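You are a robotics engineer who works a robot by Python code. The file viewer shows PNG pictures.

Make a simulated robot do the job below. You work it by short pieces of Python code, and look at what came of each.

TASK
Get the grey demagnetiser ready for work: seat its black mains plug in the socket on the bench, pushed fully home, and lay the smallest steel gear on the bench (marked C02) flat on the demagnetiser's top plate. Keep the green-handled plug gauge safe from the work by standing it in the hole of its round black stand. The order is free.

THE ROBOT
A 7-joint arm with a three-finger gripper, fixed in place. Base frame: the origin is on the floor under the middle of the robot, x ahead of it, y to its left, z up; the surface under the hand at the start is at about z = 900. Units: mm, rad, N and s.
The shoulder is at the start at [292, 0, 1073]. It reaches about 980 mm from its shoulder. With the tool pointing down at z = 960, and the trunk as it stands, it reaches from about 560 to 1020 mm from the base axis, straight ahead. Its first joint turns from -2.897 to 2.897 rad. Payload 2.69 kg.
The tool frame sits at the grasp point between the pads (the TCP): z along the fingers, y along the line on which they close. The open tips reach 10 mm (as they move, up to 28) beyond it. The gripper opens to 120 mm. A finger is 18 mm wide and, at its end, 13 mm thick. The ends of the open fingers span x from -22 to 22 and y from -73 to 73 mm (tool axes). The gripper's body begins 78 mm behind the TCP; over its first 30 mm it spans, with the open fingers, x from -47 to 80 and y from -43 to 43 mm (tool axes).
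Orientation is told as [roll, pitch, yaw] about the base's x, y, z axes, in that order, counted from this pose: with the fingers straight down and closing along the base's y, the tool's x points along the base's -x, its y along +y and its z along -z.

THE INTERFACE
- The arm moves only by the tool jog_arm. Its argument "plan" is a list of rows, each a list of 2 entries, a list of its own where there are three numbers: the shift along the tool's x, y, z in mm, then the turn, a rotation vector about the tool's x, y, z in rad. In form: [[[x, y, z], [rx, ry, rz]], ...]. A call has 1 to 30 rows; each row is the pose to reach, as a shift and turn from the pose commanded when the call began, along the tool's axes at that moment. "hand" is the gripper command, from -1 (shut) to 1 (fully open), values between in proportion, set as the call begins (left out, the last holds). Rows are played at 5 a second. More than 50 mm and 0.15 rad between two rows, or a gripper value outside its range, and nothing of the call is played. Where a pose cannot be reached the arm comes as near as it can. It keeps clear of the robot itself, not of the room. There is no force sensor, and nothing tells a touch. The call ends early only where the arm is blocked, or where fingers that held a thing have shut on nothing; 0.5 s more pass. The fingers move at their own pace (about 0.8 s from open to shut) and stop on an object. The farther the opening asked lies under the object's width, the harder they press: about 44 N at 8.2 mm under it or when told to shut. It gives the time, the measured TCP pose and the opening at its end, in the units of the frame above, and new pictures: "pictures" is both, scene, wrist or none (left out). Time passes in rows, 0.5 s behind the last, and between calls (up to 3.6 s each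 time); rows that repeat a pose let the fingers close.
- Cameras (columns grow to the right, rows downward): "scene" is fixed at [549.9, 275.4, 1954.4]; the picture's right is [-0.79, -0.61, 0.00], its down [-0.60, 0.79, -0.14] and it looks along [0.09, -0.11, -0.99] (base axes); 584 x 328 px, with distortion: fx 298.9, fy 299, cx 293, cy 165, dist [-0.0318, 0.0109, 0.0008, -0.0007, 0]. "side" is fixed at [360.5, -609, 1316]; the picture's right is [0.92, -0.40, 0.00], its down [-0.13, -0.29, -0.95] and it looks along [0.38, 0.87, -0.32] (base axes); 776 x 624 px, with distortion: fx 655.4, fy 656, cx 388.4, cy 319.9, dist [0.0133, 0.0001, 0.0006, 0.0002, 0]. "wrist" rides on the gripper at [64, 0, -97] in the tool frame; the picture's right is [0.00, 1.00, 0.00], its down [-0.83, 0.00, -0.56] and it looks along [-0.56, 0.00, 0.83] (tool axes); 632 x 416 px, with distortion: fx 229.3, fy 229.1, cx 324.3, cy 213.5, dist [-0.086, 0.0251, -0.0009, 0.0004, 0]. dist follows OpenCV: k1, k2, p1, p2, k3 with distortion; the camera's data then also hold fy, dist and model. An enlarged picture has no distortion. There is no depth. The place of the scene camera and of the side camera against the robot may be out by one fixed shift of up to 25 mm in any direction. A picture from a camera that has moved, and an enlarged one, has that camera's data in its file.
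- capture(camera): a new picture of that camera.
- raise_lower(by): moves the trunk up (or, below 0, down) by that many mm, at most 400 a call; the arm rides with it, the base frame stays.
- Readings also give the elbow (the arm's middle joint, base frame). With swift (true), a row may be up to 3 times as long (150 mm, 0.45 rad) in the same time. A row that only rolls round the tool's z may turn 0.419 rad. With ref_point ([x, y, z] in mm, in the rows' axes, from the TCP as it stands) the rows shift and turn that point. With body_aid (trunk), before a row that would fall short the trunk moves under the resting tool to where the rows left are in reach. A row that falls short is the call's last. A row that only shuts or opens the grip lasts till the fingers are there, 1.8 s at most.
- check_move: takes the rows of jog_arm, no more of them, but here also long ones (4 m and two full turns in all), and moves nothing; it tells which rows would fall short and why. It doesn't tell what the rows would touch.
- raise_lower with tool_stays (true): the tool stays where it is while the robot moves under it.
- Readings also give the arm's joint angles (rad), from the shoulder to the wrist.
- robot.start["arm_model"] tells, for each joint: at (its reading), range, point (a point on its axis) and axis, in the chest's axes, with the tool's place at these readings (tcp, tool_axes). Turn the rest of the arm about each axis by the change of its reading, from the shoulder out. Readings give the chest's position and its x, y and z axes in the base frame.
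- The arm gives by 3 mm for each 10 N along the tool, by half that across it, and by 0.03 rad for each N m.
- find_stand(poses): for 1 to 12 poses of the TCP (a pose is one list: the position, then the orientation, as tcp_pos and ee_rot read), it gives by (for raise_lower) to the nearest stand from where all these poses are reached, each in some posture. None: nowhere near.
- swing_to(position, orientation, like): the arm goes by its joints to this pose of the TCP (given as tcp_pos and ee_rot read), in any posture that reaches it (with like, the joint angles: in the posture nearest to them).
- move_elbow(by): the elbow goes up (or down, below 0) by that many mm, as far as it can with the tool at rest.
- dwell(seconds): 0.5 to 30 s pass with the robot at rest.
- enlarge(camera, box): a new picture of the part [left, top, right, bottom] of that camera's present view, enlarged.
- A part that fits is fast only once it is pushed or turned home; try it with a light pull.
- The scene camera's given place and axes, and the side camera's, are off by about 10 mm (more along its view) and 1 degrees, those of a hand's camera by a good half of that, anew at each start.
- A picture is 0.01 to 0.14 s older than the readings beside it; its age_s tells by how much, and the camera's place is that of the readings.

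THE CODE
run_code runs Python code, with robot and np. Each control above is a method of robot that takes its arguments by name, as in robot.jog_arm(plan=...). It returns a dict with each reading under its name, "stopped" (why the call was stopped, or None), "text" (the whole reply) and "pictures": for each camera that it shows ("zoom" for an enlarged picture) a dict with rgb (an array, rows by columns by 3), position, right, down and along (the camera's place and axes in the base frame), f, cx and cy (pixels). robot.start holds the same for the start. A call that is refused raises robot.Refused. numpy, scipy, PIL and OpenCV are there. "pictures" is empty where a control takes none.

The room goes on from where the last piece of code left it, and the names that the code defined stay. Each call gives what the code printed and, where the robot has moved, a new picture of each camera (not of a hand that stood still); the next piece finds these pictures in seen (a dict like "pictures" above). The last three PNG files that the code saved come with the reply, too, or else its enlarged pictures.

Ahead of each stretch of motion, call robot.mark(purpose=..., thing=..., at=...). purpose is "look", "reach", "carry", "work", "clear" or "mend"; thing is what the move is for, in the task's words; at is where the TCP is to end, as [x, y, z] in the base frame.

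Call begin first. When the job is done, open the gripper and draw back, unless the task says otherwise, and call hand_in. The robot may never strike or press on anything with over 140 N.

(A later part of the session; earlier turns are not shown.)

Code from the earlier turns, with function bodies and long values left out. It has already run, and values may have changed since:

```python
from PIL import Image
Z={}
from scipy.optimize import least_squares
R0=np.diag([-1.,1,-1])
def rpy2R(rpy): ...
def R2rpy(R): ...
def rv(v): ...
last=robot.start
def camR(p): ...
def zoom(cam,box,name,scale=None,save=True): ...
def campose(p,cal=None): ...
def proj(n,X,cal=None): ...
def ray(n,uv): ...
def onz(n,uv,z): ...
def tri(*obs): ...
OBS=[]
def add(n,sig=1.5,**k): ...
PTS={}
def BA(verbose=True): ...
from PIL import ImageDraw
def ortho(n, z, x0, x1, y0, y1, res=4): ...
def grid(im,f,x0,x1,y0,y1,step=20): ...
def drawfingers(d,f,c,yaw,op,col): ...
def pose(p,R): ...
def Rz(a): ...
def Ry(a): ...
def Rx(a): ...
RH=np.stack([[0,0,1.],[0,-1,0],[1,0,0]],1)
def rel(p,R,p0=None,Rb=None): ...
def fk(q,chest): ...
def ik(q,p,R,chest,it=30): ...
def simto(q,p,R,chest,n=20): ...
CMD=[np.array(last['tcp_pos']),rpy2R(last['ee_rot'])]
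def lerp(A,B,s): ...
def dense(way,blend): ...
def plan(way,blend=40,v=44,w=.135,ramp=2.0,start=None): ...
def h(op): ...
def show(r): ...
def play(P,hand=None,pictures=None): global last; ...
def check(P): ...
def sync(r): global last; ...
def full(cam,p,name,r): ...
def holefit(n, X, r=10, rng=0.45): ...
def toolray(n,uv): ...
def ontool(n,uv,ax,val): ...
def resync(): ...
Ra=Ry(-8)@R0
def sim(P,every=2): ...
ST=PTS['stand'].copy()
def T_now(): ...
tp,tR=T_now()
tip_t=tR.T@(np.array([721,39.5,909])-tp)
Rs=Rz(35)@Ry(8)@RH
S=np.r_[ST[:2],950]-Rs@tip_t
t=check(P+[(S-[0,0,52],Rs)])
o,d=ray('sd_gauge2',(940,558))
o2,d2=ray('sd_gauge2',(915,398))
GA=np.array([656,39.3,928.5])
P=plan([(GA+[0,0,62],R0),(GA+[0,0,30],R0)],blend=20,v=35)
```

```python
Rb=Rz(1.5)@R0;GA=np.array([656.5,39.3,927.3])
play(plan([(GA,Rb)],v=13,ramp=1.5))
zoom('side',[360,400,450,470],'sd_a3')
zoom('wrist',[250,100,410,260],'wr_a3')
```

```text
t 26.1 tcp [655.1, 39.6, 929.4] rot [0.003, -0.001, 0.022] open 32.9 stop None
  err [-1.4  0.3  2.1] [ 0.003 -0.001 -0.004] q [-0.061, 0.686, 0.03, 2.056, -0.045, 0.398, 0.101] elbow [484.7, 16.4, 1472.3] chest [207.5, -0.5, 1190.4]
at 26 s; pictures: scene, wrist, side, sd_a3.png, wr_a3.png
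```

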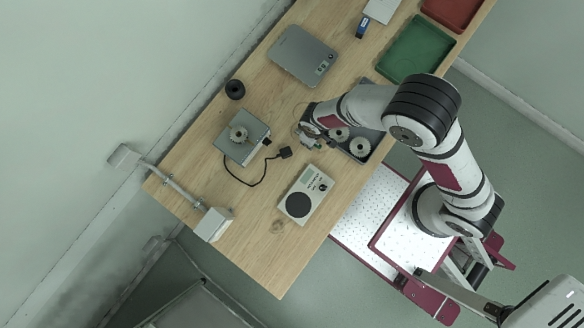

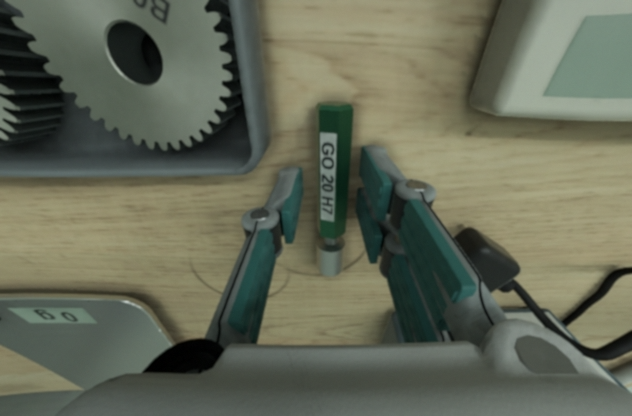

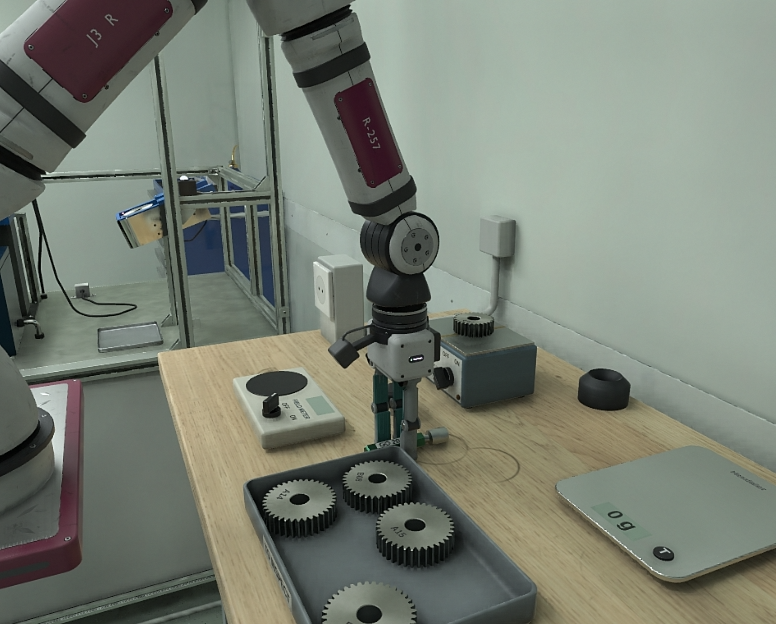

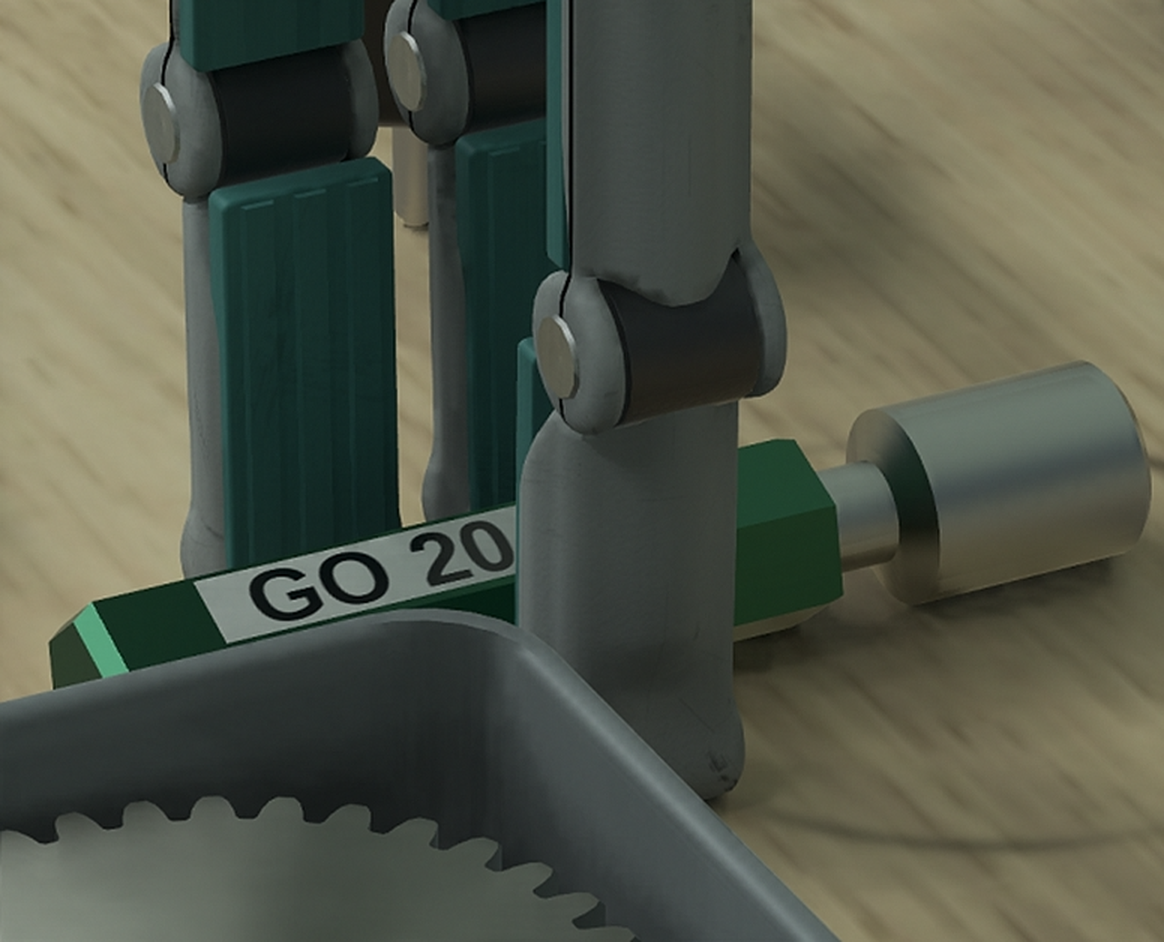

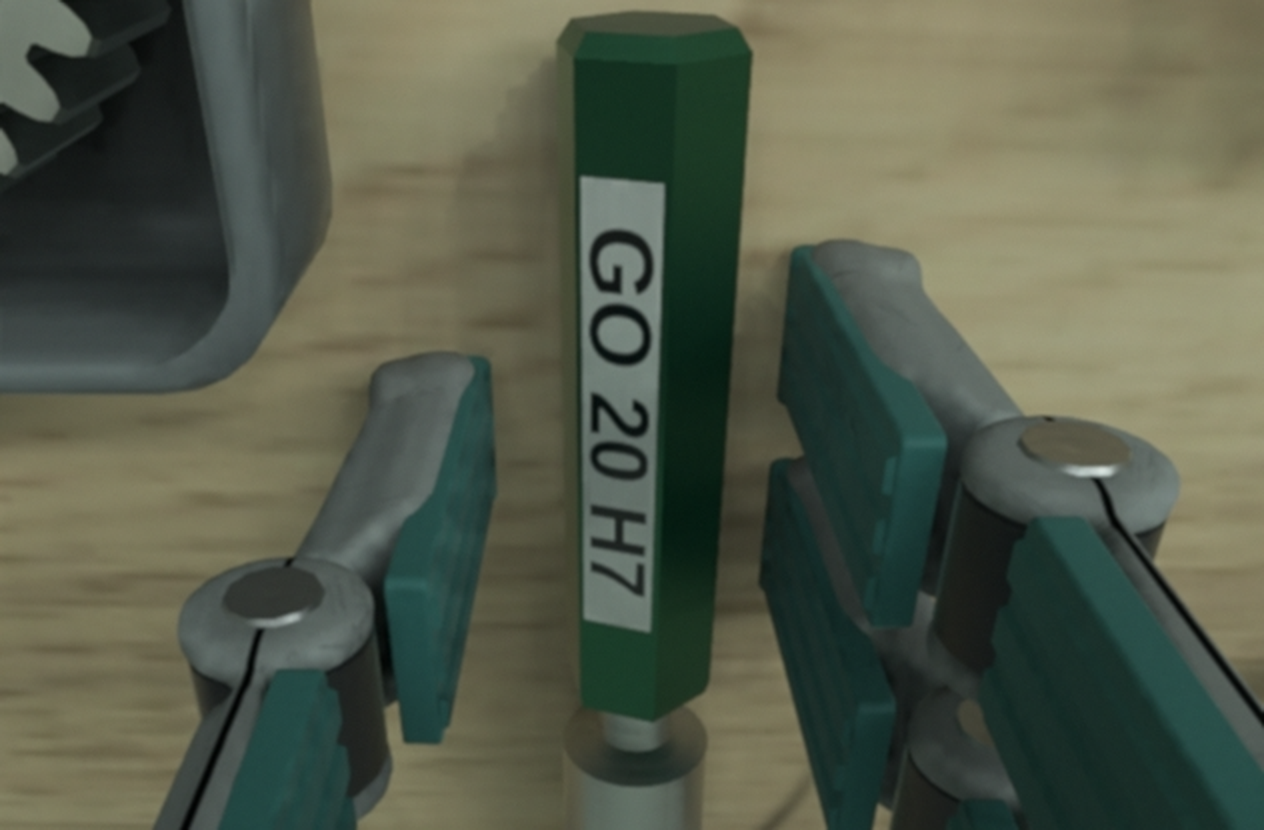

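```python
play([(CMD[0]+[0,.7,0],Rb)],hand=h(12.5))
zoom('wrist',[250,100,410,260],'wr_a4')
zgr=last['tcp_pos'][2]
robot.mark(purpose='carry',thing='green-handled plug gauge',at=[967,43,968])
play(plan([(CMD[0]+[0,0,16],Rb)],v=7,ramp=1.5))
zoom('side',[360,390,460,470],'sd_a5')
zoom('wrist',[250,100,410,260],'wr_a5')
```

```text
t 27.4 tcp [656.0, 39.4, 928.1] rot [0.003, 0.0, 0.022] open 18.9 stop None
  err [-0.5 -0.6  0.8] [ 0.003  0.    -0.004] q [-0.061, 0.688, 0.03, 2.053, -0.045, 0.401, 0.101] elbow [485.3, 17.0, 1469.2] chest [207.7, -0.4, 1190.3]
t 28.7 tcp [655.8, 39.9, 942.8] rot [0.0, 0.002, 0.024] open 18.9 stop None
  err [-0.7 -0.1 -0.5] [-0.     0.002 -0.002] q [-0.061, 0.654, 0.031, 2.053, -0.044, 0.436, 0.101] elbow [477.4, 20.4, 1480.2] chest [207.8, -0.5, 1190.3]
at 29 s; pictures: scene, wrist, side, wr_a4.png, sd_a5.png, wr_a5.png
```

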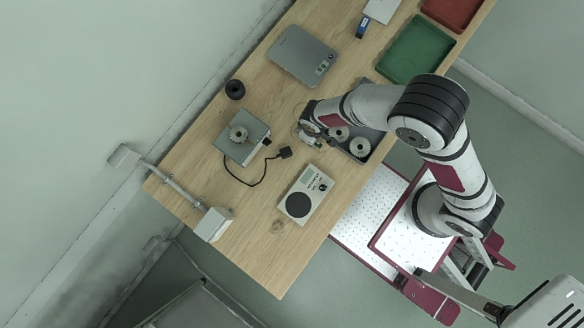

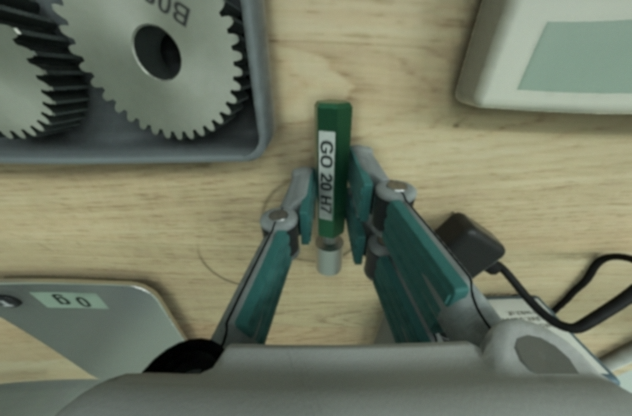

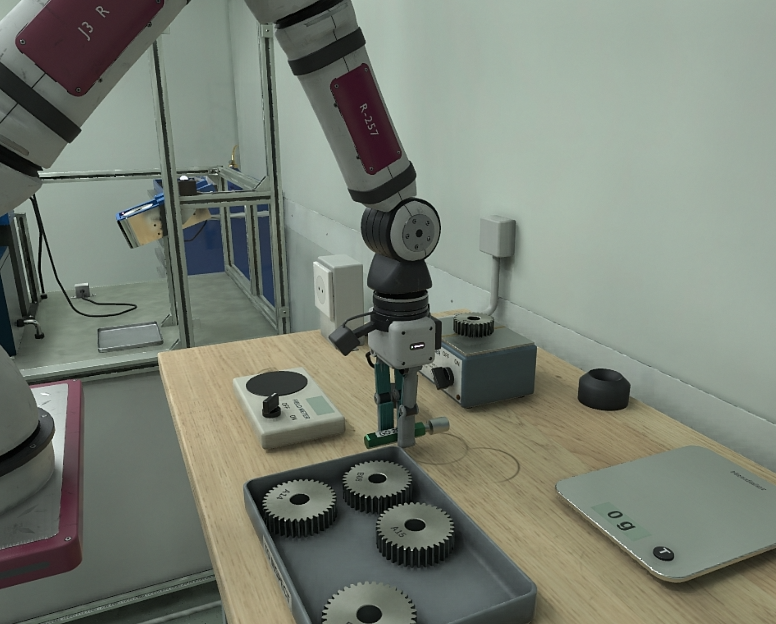

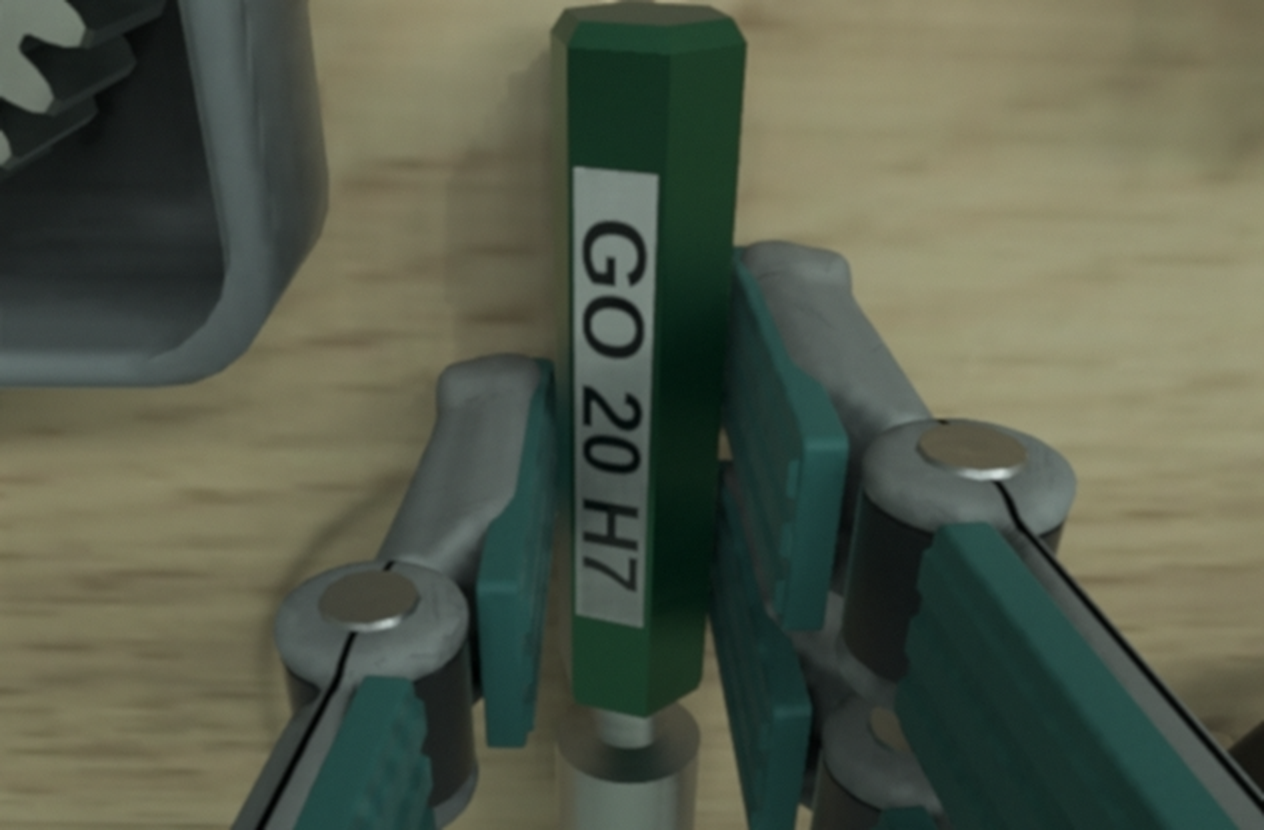

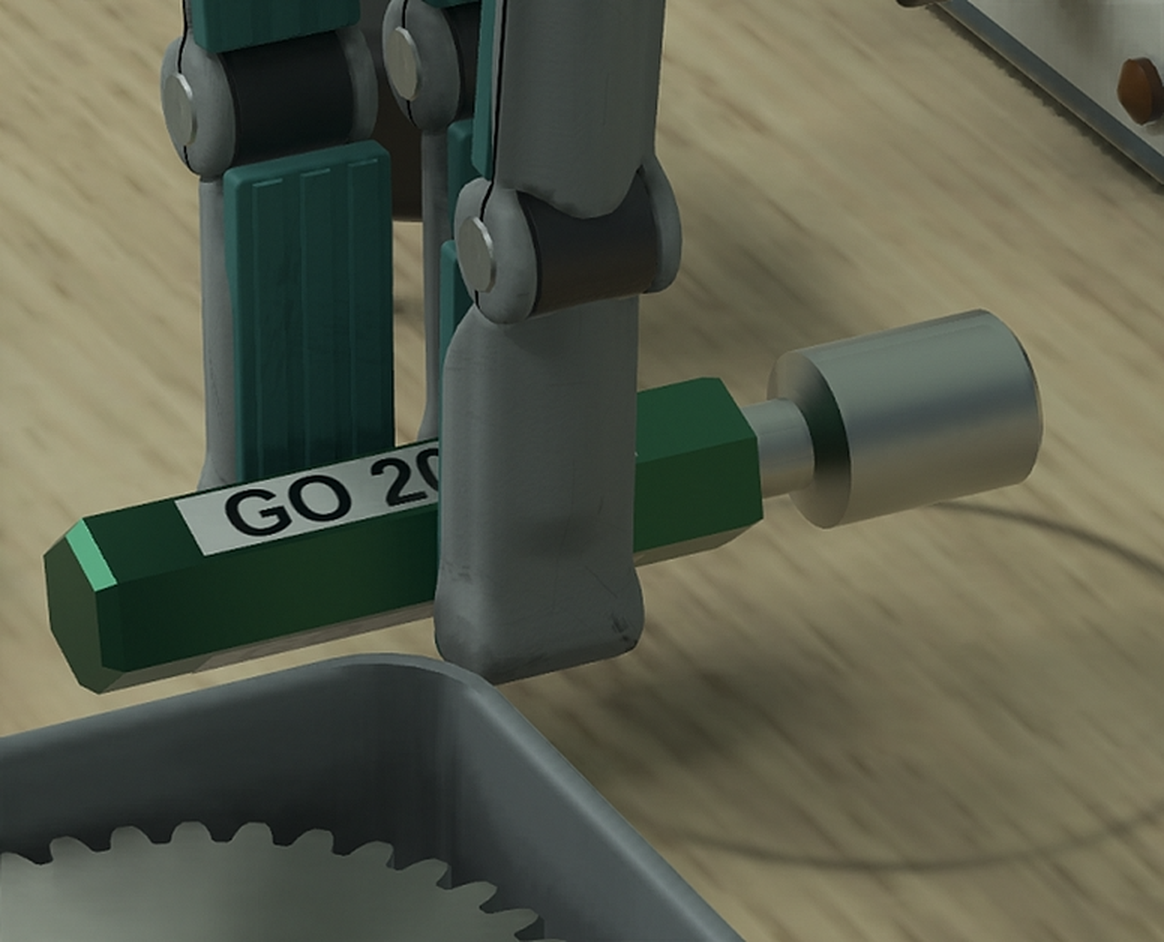

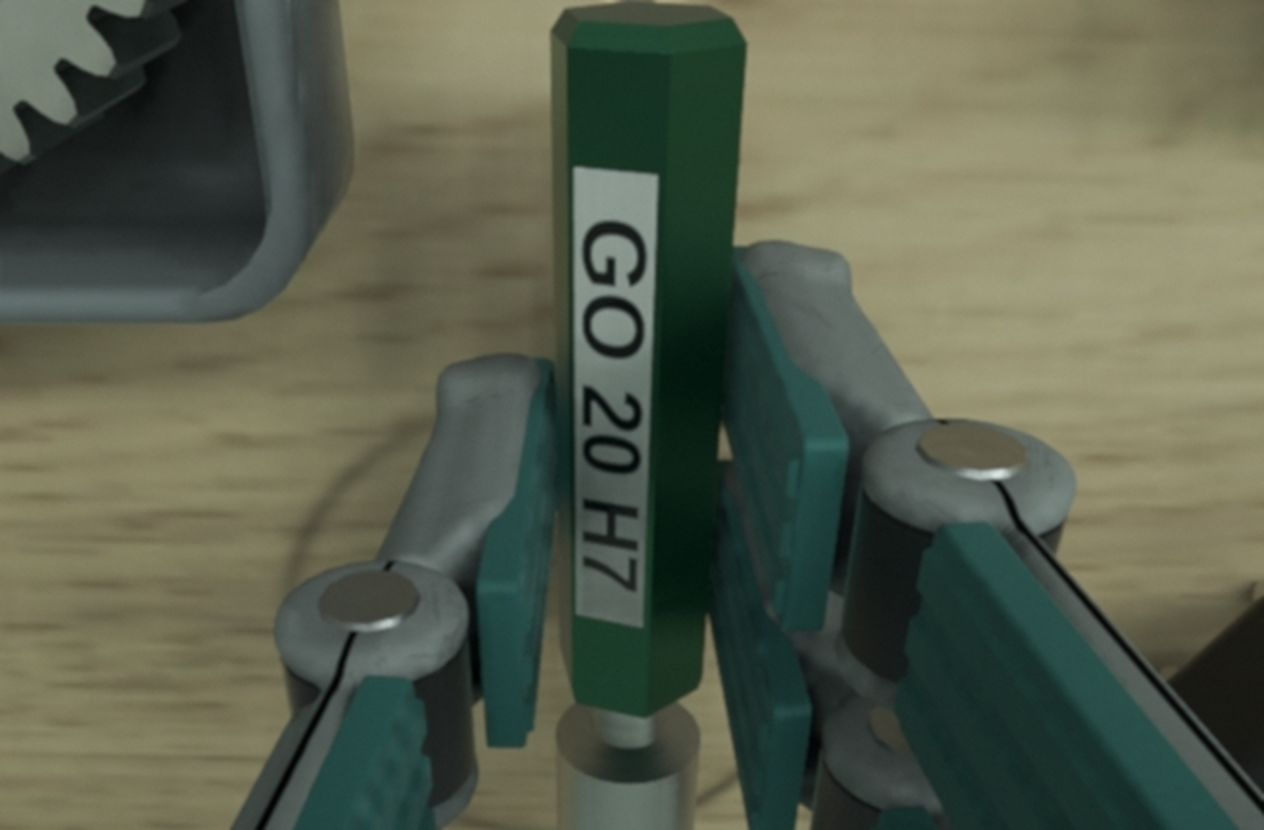

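```python
tip_t=np.array([-65.3,0,19.2])
Rs=Rz(28)@Ry(2)@RH
S=np.r_[ST[:2],949]-Rs@tip_t;print(S)
P=plan([(GA+[5,0,100],Rb),(S+[-35,-12,50],Rs),(S,Rs)],blend=[45,30],v=34,w=.135,ramp=2.5)
t=check(P+[(S-[0,0,51],Rs)]);sim(P+[(S-[0,0,51],Rs)],4)
if t.startswith('every'): play(P)
zoom('wrist',[220,90,440,330],'wr_s1')
zoom('side',[540,270,680,420],'sd_s1')
zoom('scene',[195,50,285,110],'sc_s1')
```

```text
[ 969.889   45.006 1014.93 ]
28 rows; every row is in reach
0 [657.  40. 950.] z [ 0.  0. -1.] q [-0.06  0.65  0.03  2.05 -0.04  0.45  0.1 ] dq 0.01 wrist [ 657.   40. 1185.] elb [ 473.   18. 1482.]
4 [ 688.   39. 1029.] z [-0.03  0.19 -0.98] q [0.12 0.56 0.14 1.91 0.18 0.72 0.03] dq 0.1 wrist [ 695.   -6. 1260.] elb [ 446.  -24. 1505.]
8 [ 739.   38. 1038.] z [ 0.02  0.52 -0.85] q [0.34 0.69 0.25 1.74 0.52 0.86 0.04] dq 0.08 wrist [ 735.  -86. 1238.] elb [ 473.  -85. 1470.]
12 [ 790.   36. 1045.] z [ 0.19  0.75 -0.63] q [0.5  0.83 0.36 1.66 0.85 0.9  0.1 ] dq 0.08 wrist [ 745. -141. 1193.] elb [ 488. -139. 1430.]
16 [ 840.   35. 1052.] z [ 0.44  0.82 -0.37] q [0.62 0.96 0.49 1.67 1.23 0.84 0.12] dq 0.1 wrist [ 737. -157. 1140.] elb [ 494. -185. 1390.]
20 [ 891.   34. 1059.] z [ 0.7   0.7  -0.15] q [ 0.71  1.09  0.66  1.71  1.73  0.75 -0.02] dq 0.14 wrist [ 726. -130. 1095.] elb [ 498. -217. 1345.]
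24 [ 955.   40. 1036.] z [ 0.88  0.47 -0.03] q [ 0.63  1.26  0.74  1.63  2.25  0.79 -0.2 ] dq 0.08 wrist [ 747.  -70. 1044.] elb [ 532. -204. 1285.]
27 [970.  45. 964.] z [ 0.88  0.47 -0.03] q [ 0.57  1.42  0.7   1.47  2.18  0.82 -0.18] dq 0.1 wrist [762. -65. 972.] elb [ 551. -191. 1221.]
t 35.0 tcp [969.7, 44.3, 1015.6] rot [0.002, 1.539, -2.646] open 18.5 stop None
  err [-0.2 -0.7  0.7] [ 0.001 -0.003  0.005] q [0.59, 1.306, 0.716, 1.555, 2.224, 0.791, -0.168] elbow [543.3, -192.9, 1266.9] chest [208.1, -0.6, 1190.2]
at 35 s; pictures: scene, wrist, side, wr_s1.png, sd_s1.png, sc_s1.png
```

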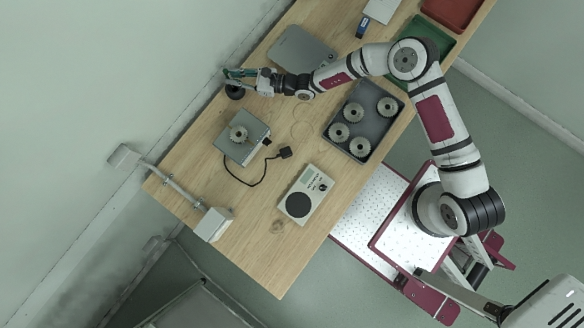

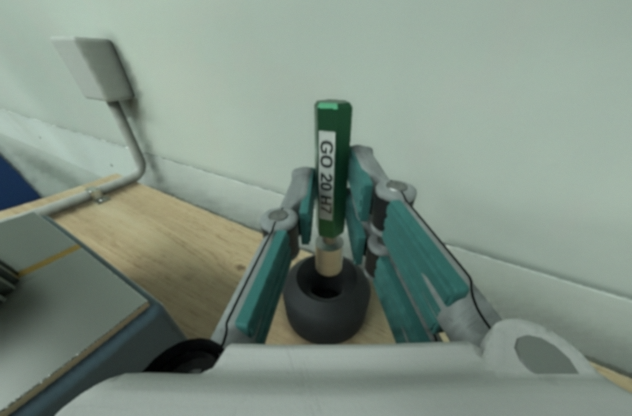

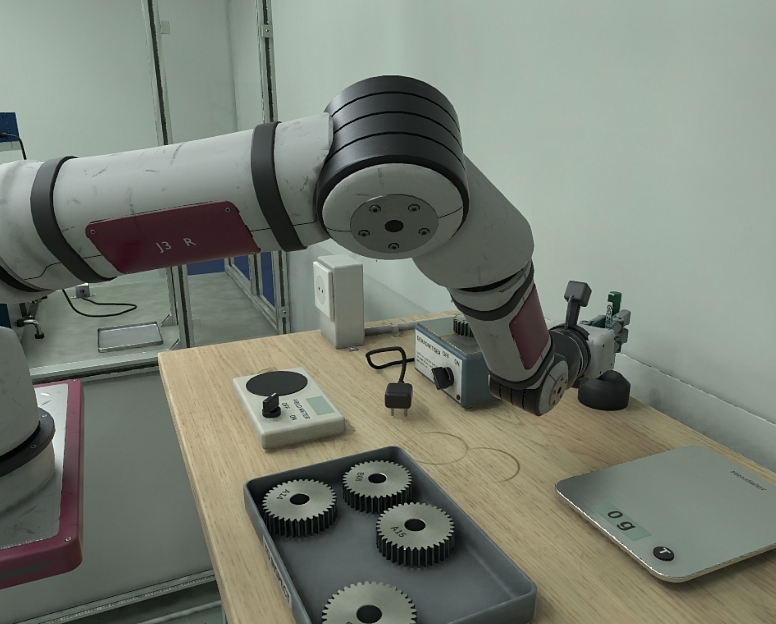

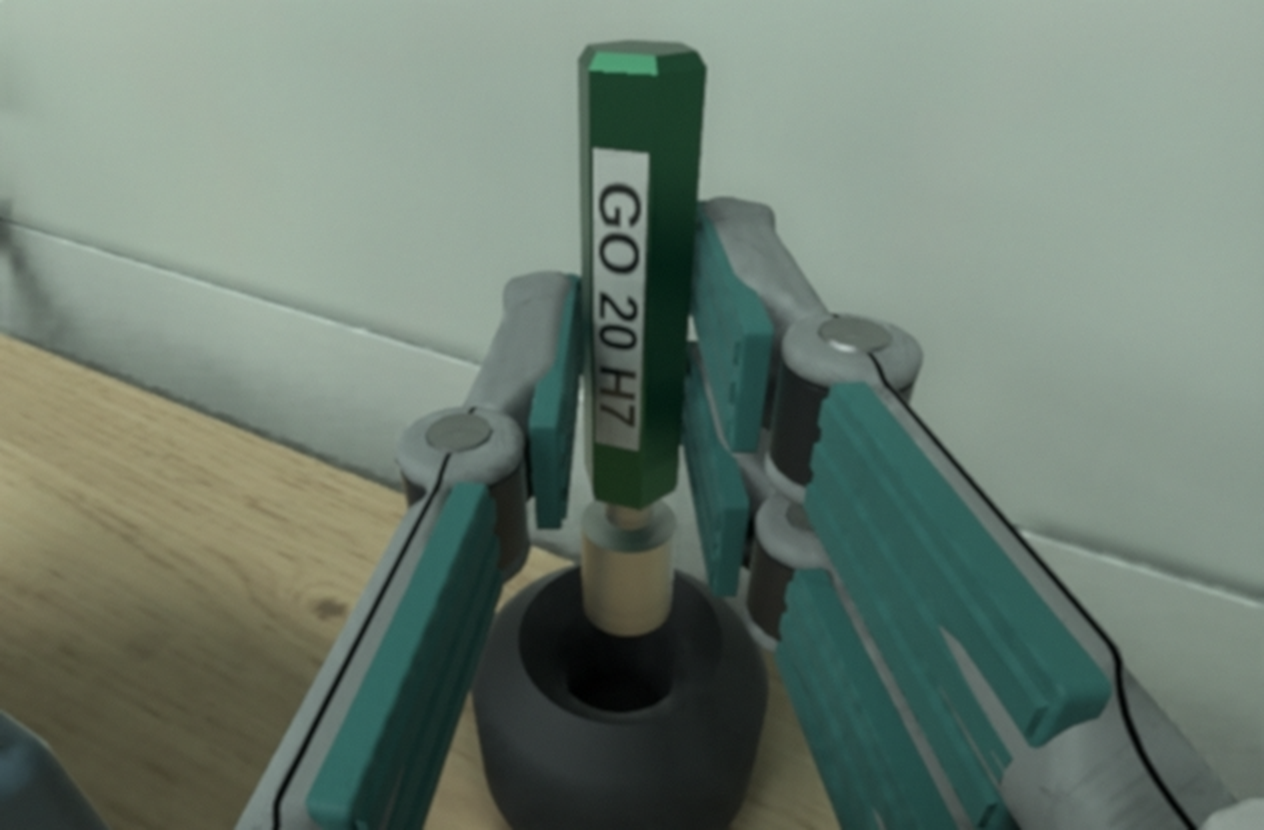

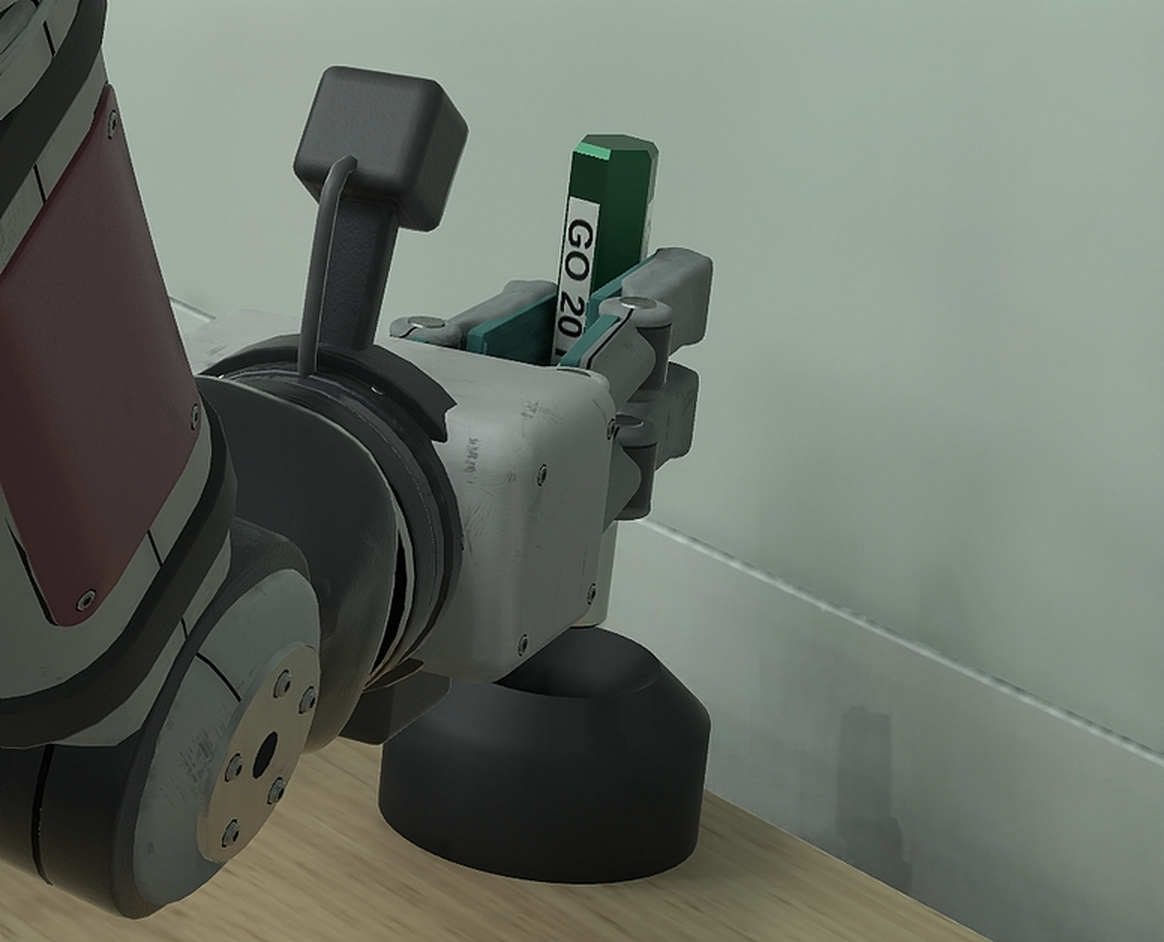

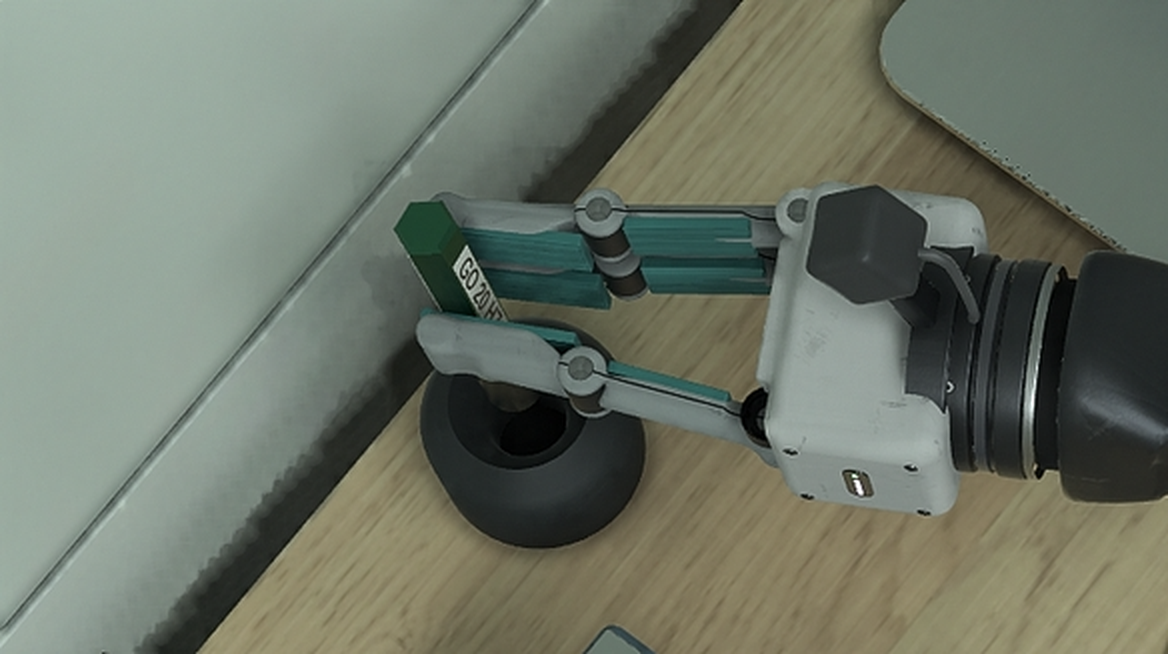

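```python
add('sc_s1',sig=2,T_s1=(791,452),T_s2=(807,496),T_s3=(910,468),T_s4=(924,512))
add('sd_s1',sig=2,gt=(615,142));add('sc_s1',sig=2,gt=(425,228))
add('wr_s1',sig=4,k2=(329,608));add('sd_s1x' if 0 else 'sd_demag',sig=1e3,k2=(1164,800));add('sd_p1',sig=4,k2=(1066,918));add('sc_demag',sig=3,k2=(353,84))
OBS[:]=[o for o in OBS if o[3]<100]
BA(False);ST=PTS['stand'].copy();print(ST,PTS['gt'],PTS['k2'],PTS['hn'],PTS['hf'])
def circ(c,r,ax=(0,0,1),n=60):
    ax=np.array(ax,float);u=np.cross(ax,[.3,.5,.1]);u/=np.linalg.norm(u);v=np.cross(ax,u)
    return np.array([c+r*(u*np.cos(a)+v*np.sin(a)) for a in np.linspace(0,2*np.pi,n)])
def overlay(n,curves,out,gamma=1,crop=None,k=1):
    p=Z[n];im=(255*(p['rgb']/255.)**gamma).astype('u1');s=p['scale']*k
    I=Image.fromarray(im).resize((int(im.shape[1]*s),int(im.shape[0]*s)),Image.LANCZOS);d=ImageDraw.Draw(I)
    for C,col in curves: d.line([tuple(x) for x in (proj(n,C)+.5)*k-.5],fill=col,width=1)
    if crop: I=I.crop([int(c*k) for c in crop])
    I.save(out)
tp,tR=T_now();tip=tp+tR@tip_t;print('tip',tip,'top',tR.T@(PTS['gt']-tp))
C=[(circ(ST,22.5),'red'),(circ(tip,10,tR[:,0]),'yellow'),(circ(tip+23*tR[:,0],10,tR[:,0]),'yellow'),(circ(ST-[0,0,9],12),'cyan')]
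overlay('wr_s1',C,'o1.png',.6,(420,440,860,830),2);overlay('sc_s1',C,'o2.png',.6,(380,280,700,570),3)
```

```text
[984.869  53.117 938.408] [ 987.924   54.116 1059.279] [980.262 149.837 899.461] [691.629 440.948 999.233] [691.621 460.072 999.245]
tip [984.773  52.405 949.723] top [44.315 -0.007 19.3  ]
at 35 s; pictures: o1.png, o2.png
```

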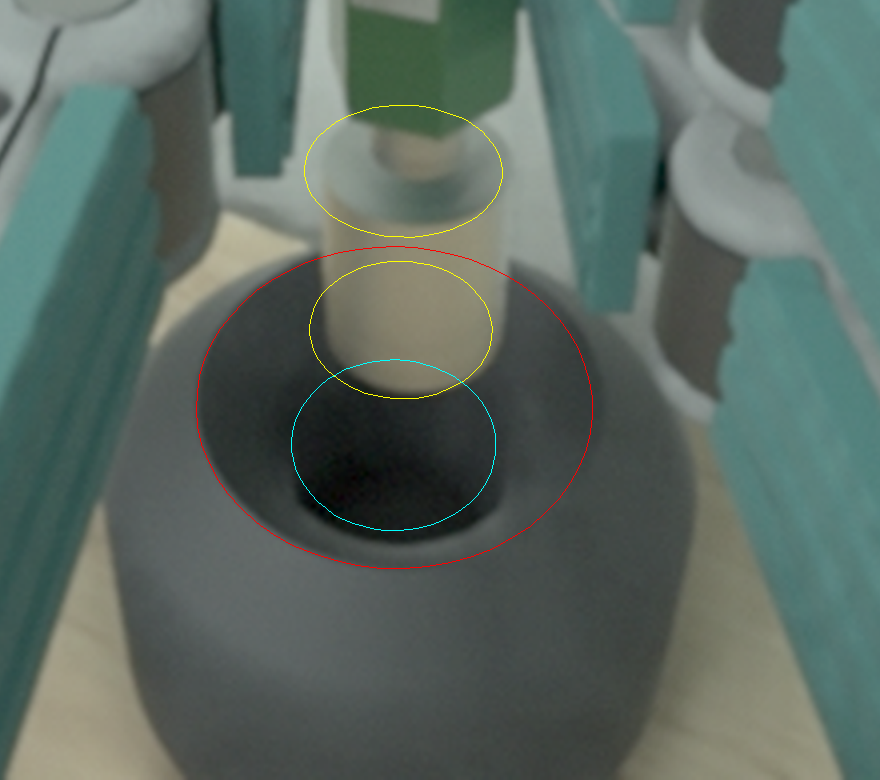

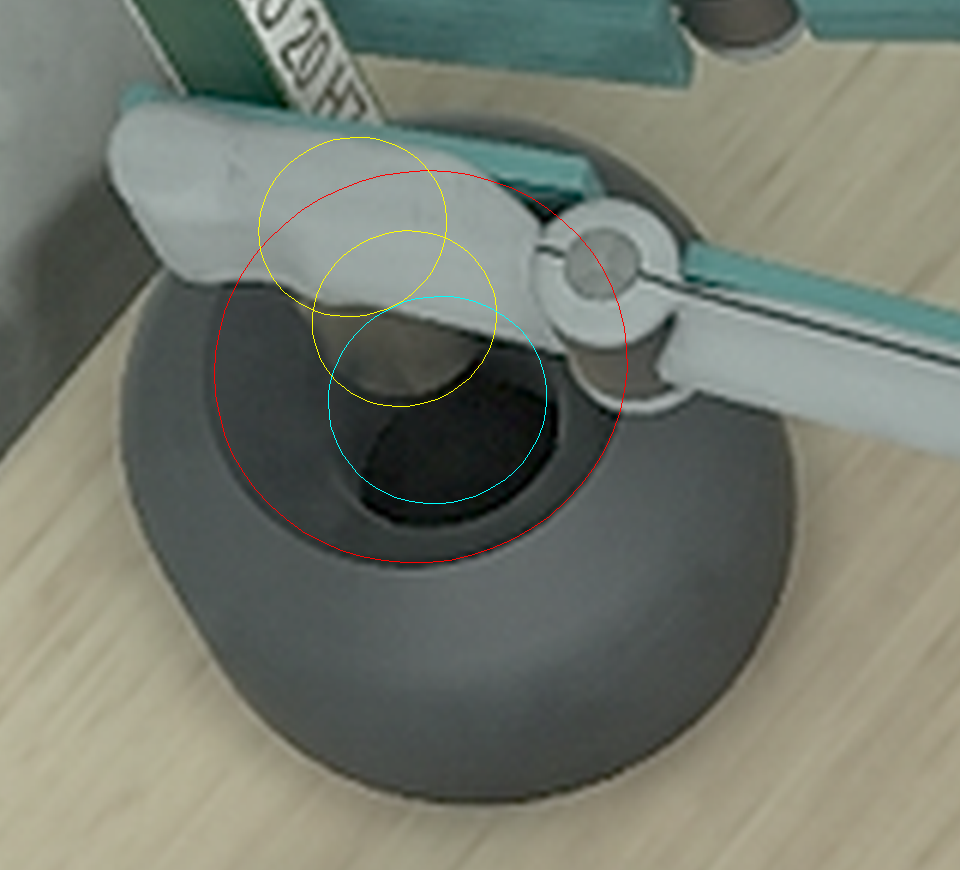

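```python
p1=CMD[0]-1.5*Rs[:,1]-.3*np.r_[Rs[:2,2],0]
play(plan([(p1-[0,0,12],Rs),(np.r_[p1[:2],971.5],Rs)],blend=5,v=10,ramp=2))
zoom('wrist',[220,90,440,330],'wr_s2')
zoom('side',[500,290,680,480],'sd_s2')
zoom('scene',[195,50,285,110],'sc_s2')
```

```text
t 36.8 tcp [968.6, 46.6, 971.2] rot [0.004, 1.539, -2.646] open 18.5 stop None
  err [-0.3  0.4 -0.3] [ 0.001 -0.003  0.003] q [0.574, 1.398, 0.7, 1.497, 2.185, 0.815, -0.183] elbow [550.8, -190.0, 1229.0] chest [207.6, -0.6, 1190.7]
at 37 s; pictures: scene, wrist, side, wr_s2.png, sd_s2.png, sc_s2.png
```

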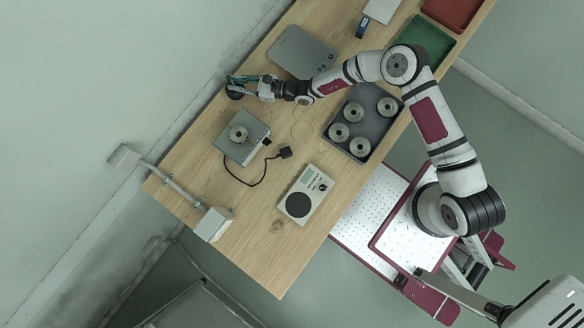

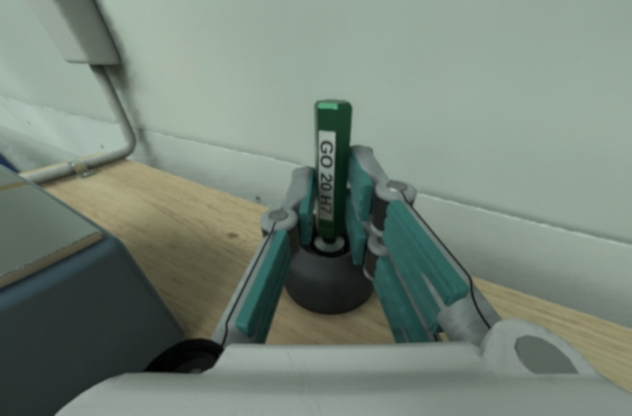

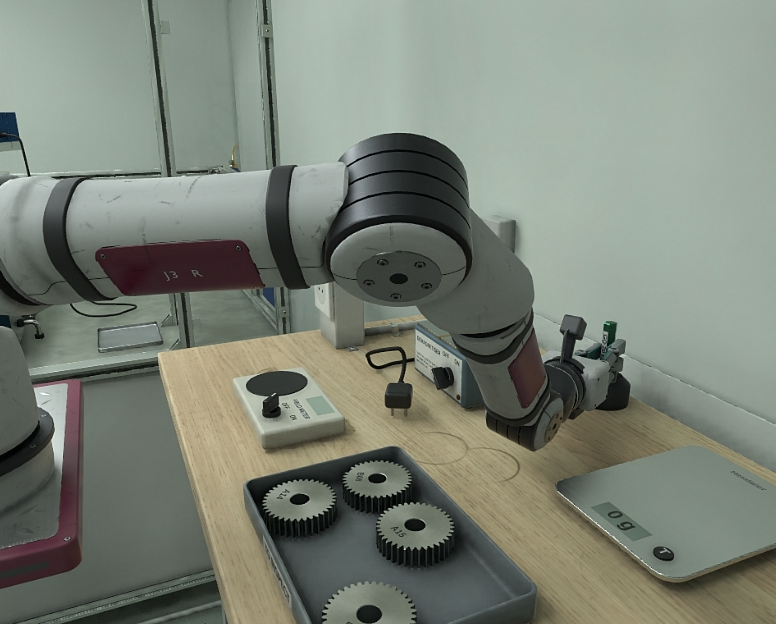

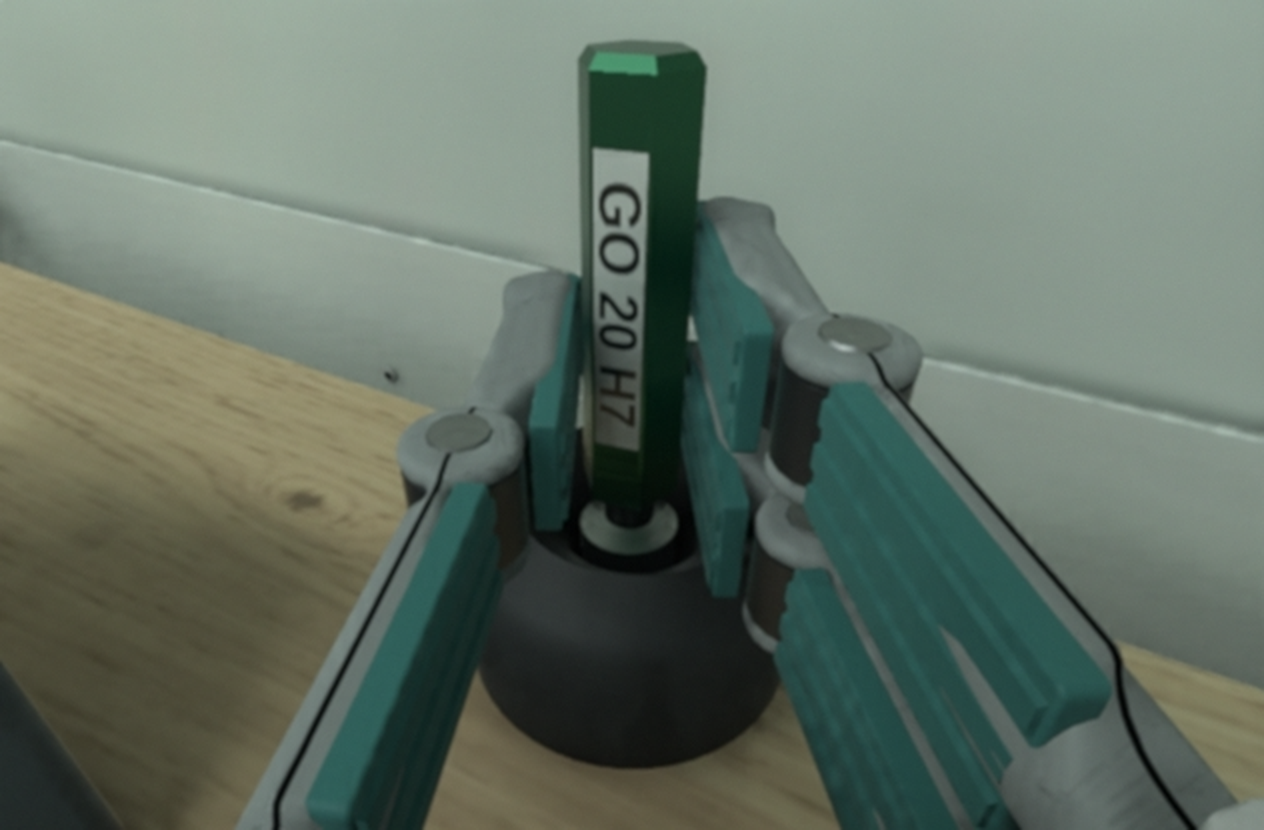

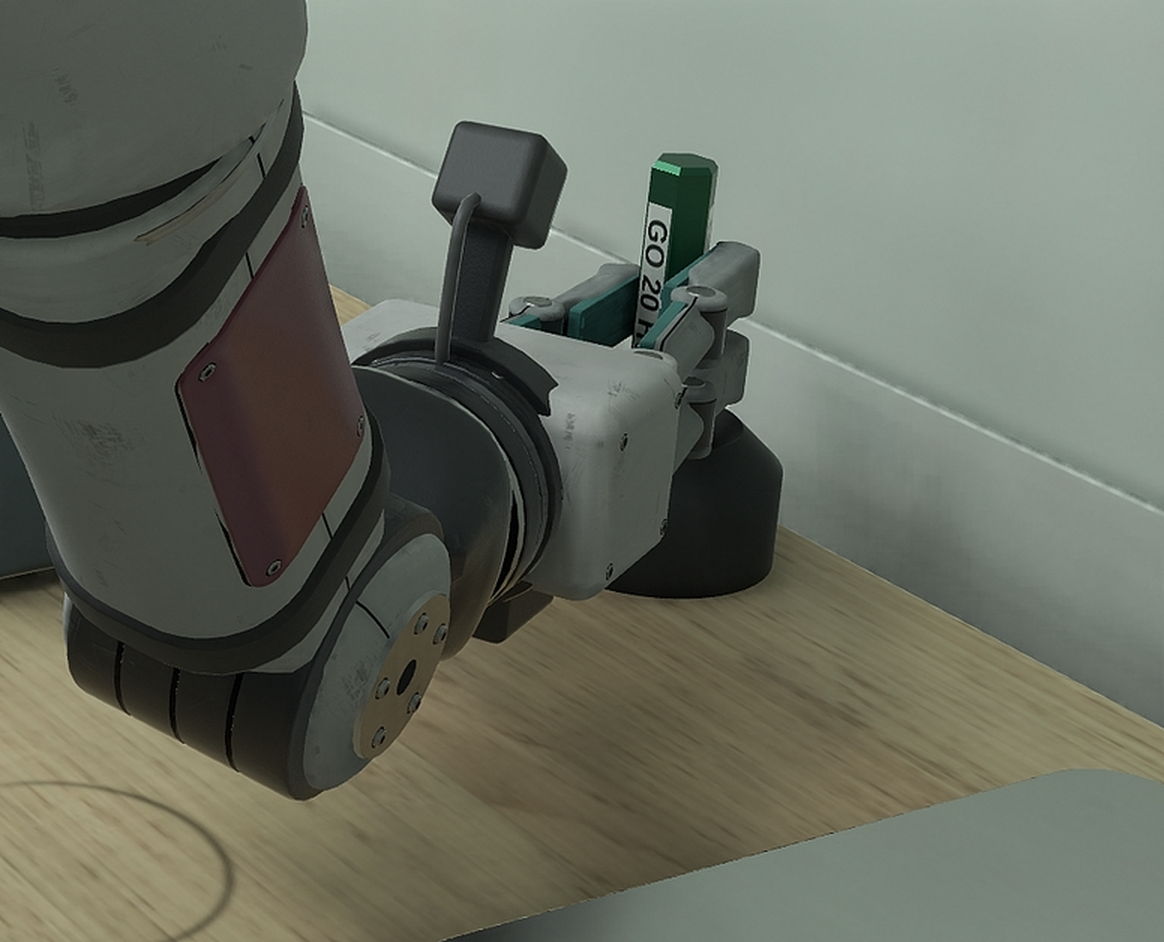

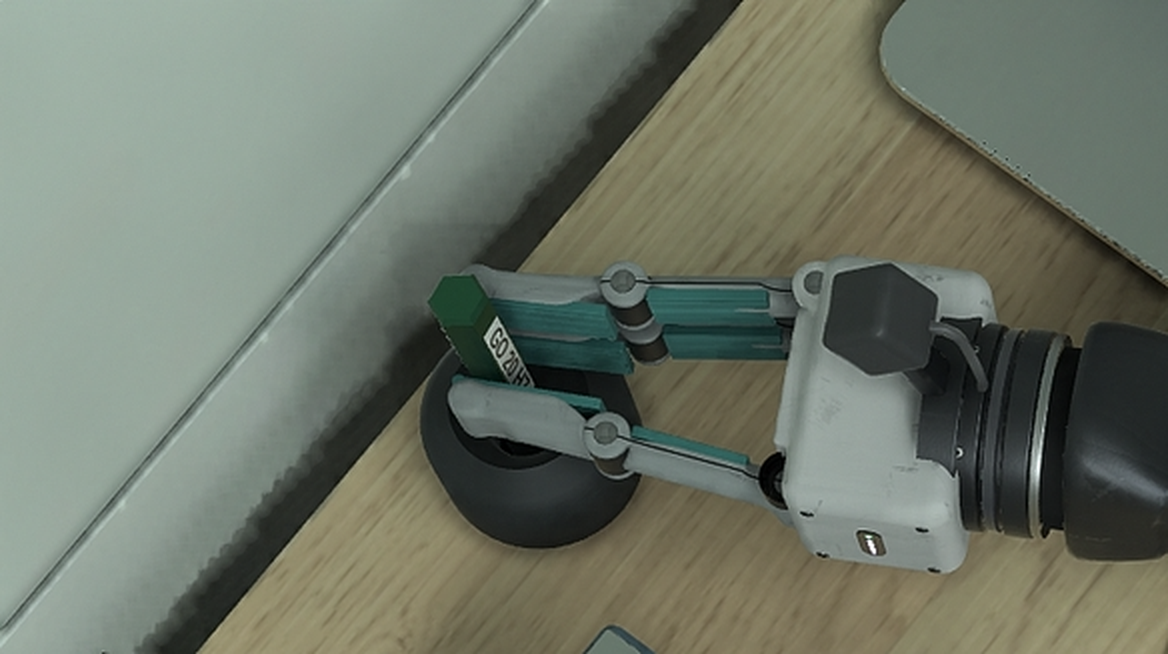

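```python
play([(CMD[0]-[0,0,2.6],Rs)])
robot.mark(purpose='clear',thing='green-handled plug gauge',at=[925,23,985])
play([tuple(CMD)],hand=h(58))
zoom('wrist',[220,90,440,330],'wr_s3')
zoom('scene',[262,138,310,168],'sc_plug2')
from scipy.spatial import ConvexHull
sph=np.random.default_rng(0).normal(size=(1500,3));sph/=np.linalg.norm(sph,axis=1)[:,None]
def plugmodel(c,R,dims,n):
    # plug frame: origin mid of pin face; z along pins; -x to the lead; y along the pin line
    l,w,hh,r=dims
    K=np.array([[a*(l/2-r),b*(w/2-r),-hh/2+g*(hh/2-r)] for a in(-1,1) for b in(-1,1) for g in(-1,1)])
    X=(K[:,None]+r*sph[None]).reshape(-1,3)@R.T+c
    H=ConvexHull(proj(n,X)).vertices;C=[(X[np.r_[H,H[0]]],'red')]
    for s in(-1,1):
        Y=(np.array([[0,s*9.5,0],[0,s*9.5,19-2.3]])[:,None]+2.3*sph[None]).reshape(-1,3)@R.T+c
        H=ConvexHull(proj(n,Y)).vertices;C.append((Y[np.r_[H,H[0]]],'yellow'))
    return C
pa,pb=onz('sd_plug',(490,812),901.6),onz('sd_plug',(649,818),901.6);print(pa,pb,np.linalg.norm(pa-pb),np.degrees(np.arctan2(*(pb-pa)[1::-1]))+90)
SIL={'sd_plug':[(404,620),(404,680),(470,741),(560,744),(660,746),(729,500),(729,600),(720,670),(480,445),(545,447),(680,451),(420,515),(440,460),(415,722),(695,735),(715,462)],
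'sc_plug':[(455,316),(500,297),(550,277),(585,292),(600,330),(617,370),(600,406),(560,423),(515,443),(478,425),(447,350),(570,274),(444,330),(497,446)]}
def silres(c,R,dims,n,pts):
    Hh=proj(n,plugmodel(c,R,dims,n)[0][0])[:-1];eq=ConvexHull(Hh).equations
    return (np.array(pts)@eq[:,:2].T+eq[:,2]).max(1)
def fres(x):
    c=x[:3];R=rv(x[3:6])@Rz(60)@R0
    r=[silres(c,R,x[6:],n,p) for n,p in SIL.items()]
    r+=[proj('sd_plug',c+R@[0,9.5,16.7])-(490,812),proj('sd_plug',c+R@[0,-9.5,16.7])-(649,818)]
    return np.concatenate(r)
Sx=least_squares(fres,np.r_[(pa+pb)/2+[0,0,16.7],0,0,0,38,38,26,5],x_scale=[1,1,1,.03,.03,.03,1,1,1,1]);print(Sx.x,Sx.fun.round(1))
PC=Sx.x[:3];PR=rv(Sx.x[3:6])@Rz(60)@R0;PD=Sx.x[6:];print(PR)
overlay('sd_plug',plugmodel(PC,PR,PD,'sd_plug'),'o1.png',.7,(350,400,800,880),2);overlay('sc_plug2',plugmodel(PC,PR,PD,'sc_plug2'),'o2.png',.6)
Image.open('wr_s3.png').save('o3.png')
```

```text
t 37.3 tcp [970.4, 46.2, 971.5] rot [0.036, 1.541, -2.615] open 18.5 stop None
  err [1.5 0.  2.6] [ 0.002 -0.005  0.002] q [0.572, 1.403, 0.7, 1.491, 2.182, 0.819, -0.182] elbow [546.2, -191.1, 1224.7] chest [206.9, -0.9, 1190.1]
t 38.1 tcp [970.7, 46.5, 968.9] rot [0.036, 1.541, -2.615] open 57.9 stop None
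  err [1.8 0.3 0. ] [ 0.002 -0.005  0.002] q [0.571, 1.407, 0.7, 1.487, 2.183, 0.819, -0.183] elbow [549.9, -191.9, 1228.8] chest [207.1, -0.9, 1190.1]
[687.208 132.775 901.6  ] [703.67  123.486 901.6  ] 18.902353872423756 60.56332066493529
[695.747 128.728 917.969  -0.002  -0.005   0.003  38.676  35.674  24.048   5.422] [-0.7  0.3  0.6  0.5 -1.   0.6  0.3  2.8 -0.4 -0.4 -0.2  1.   0.4 -0.1 -0.5  1.8 -2.1 -2.  -2.7  1.1 -0.1 -0.3 -1.8 -1.5 -0.4  0.8  0.1 -0.8 -0.9 -0.6  0.8
  0.1  1.4 -0.2]
[[-0.497 -0.868  0.005]
 [-0.868  0.497 -0.002]
 [-0.001 -0.005 -1.   ]]
at 38 s; pictures: scene, wrist, side, o1.png, o2.png, o3.png
```

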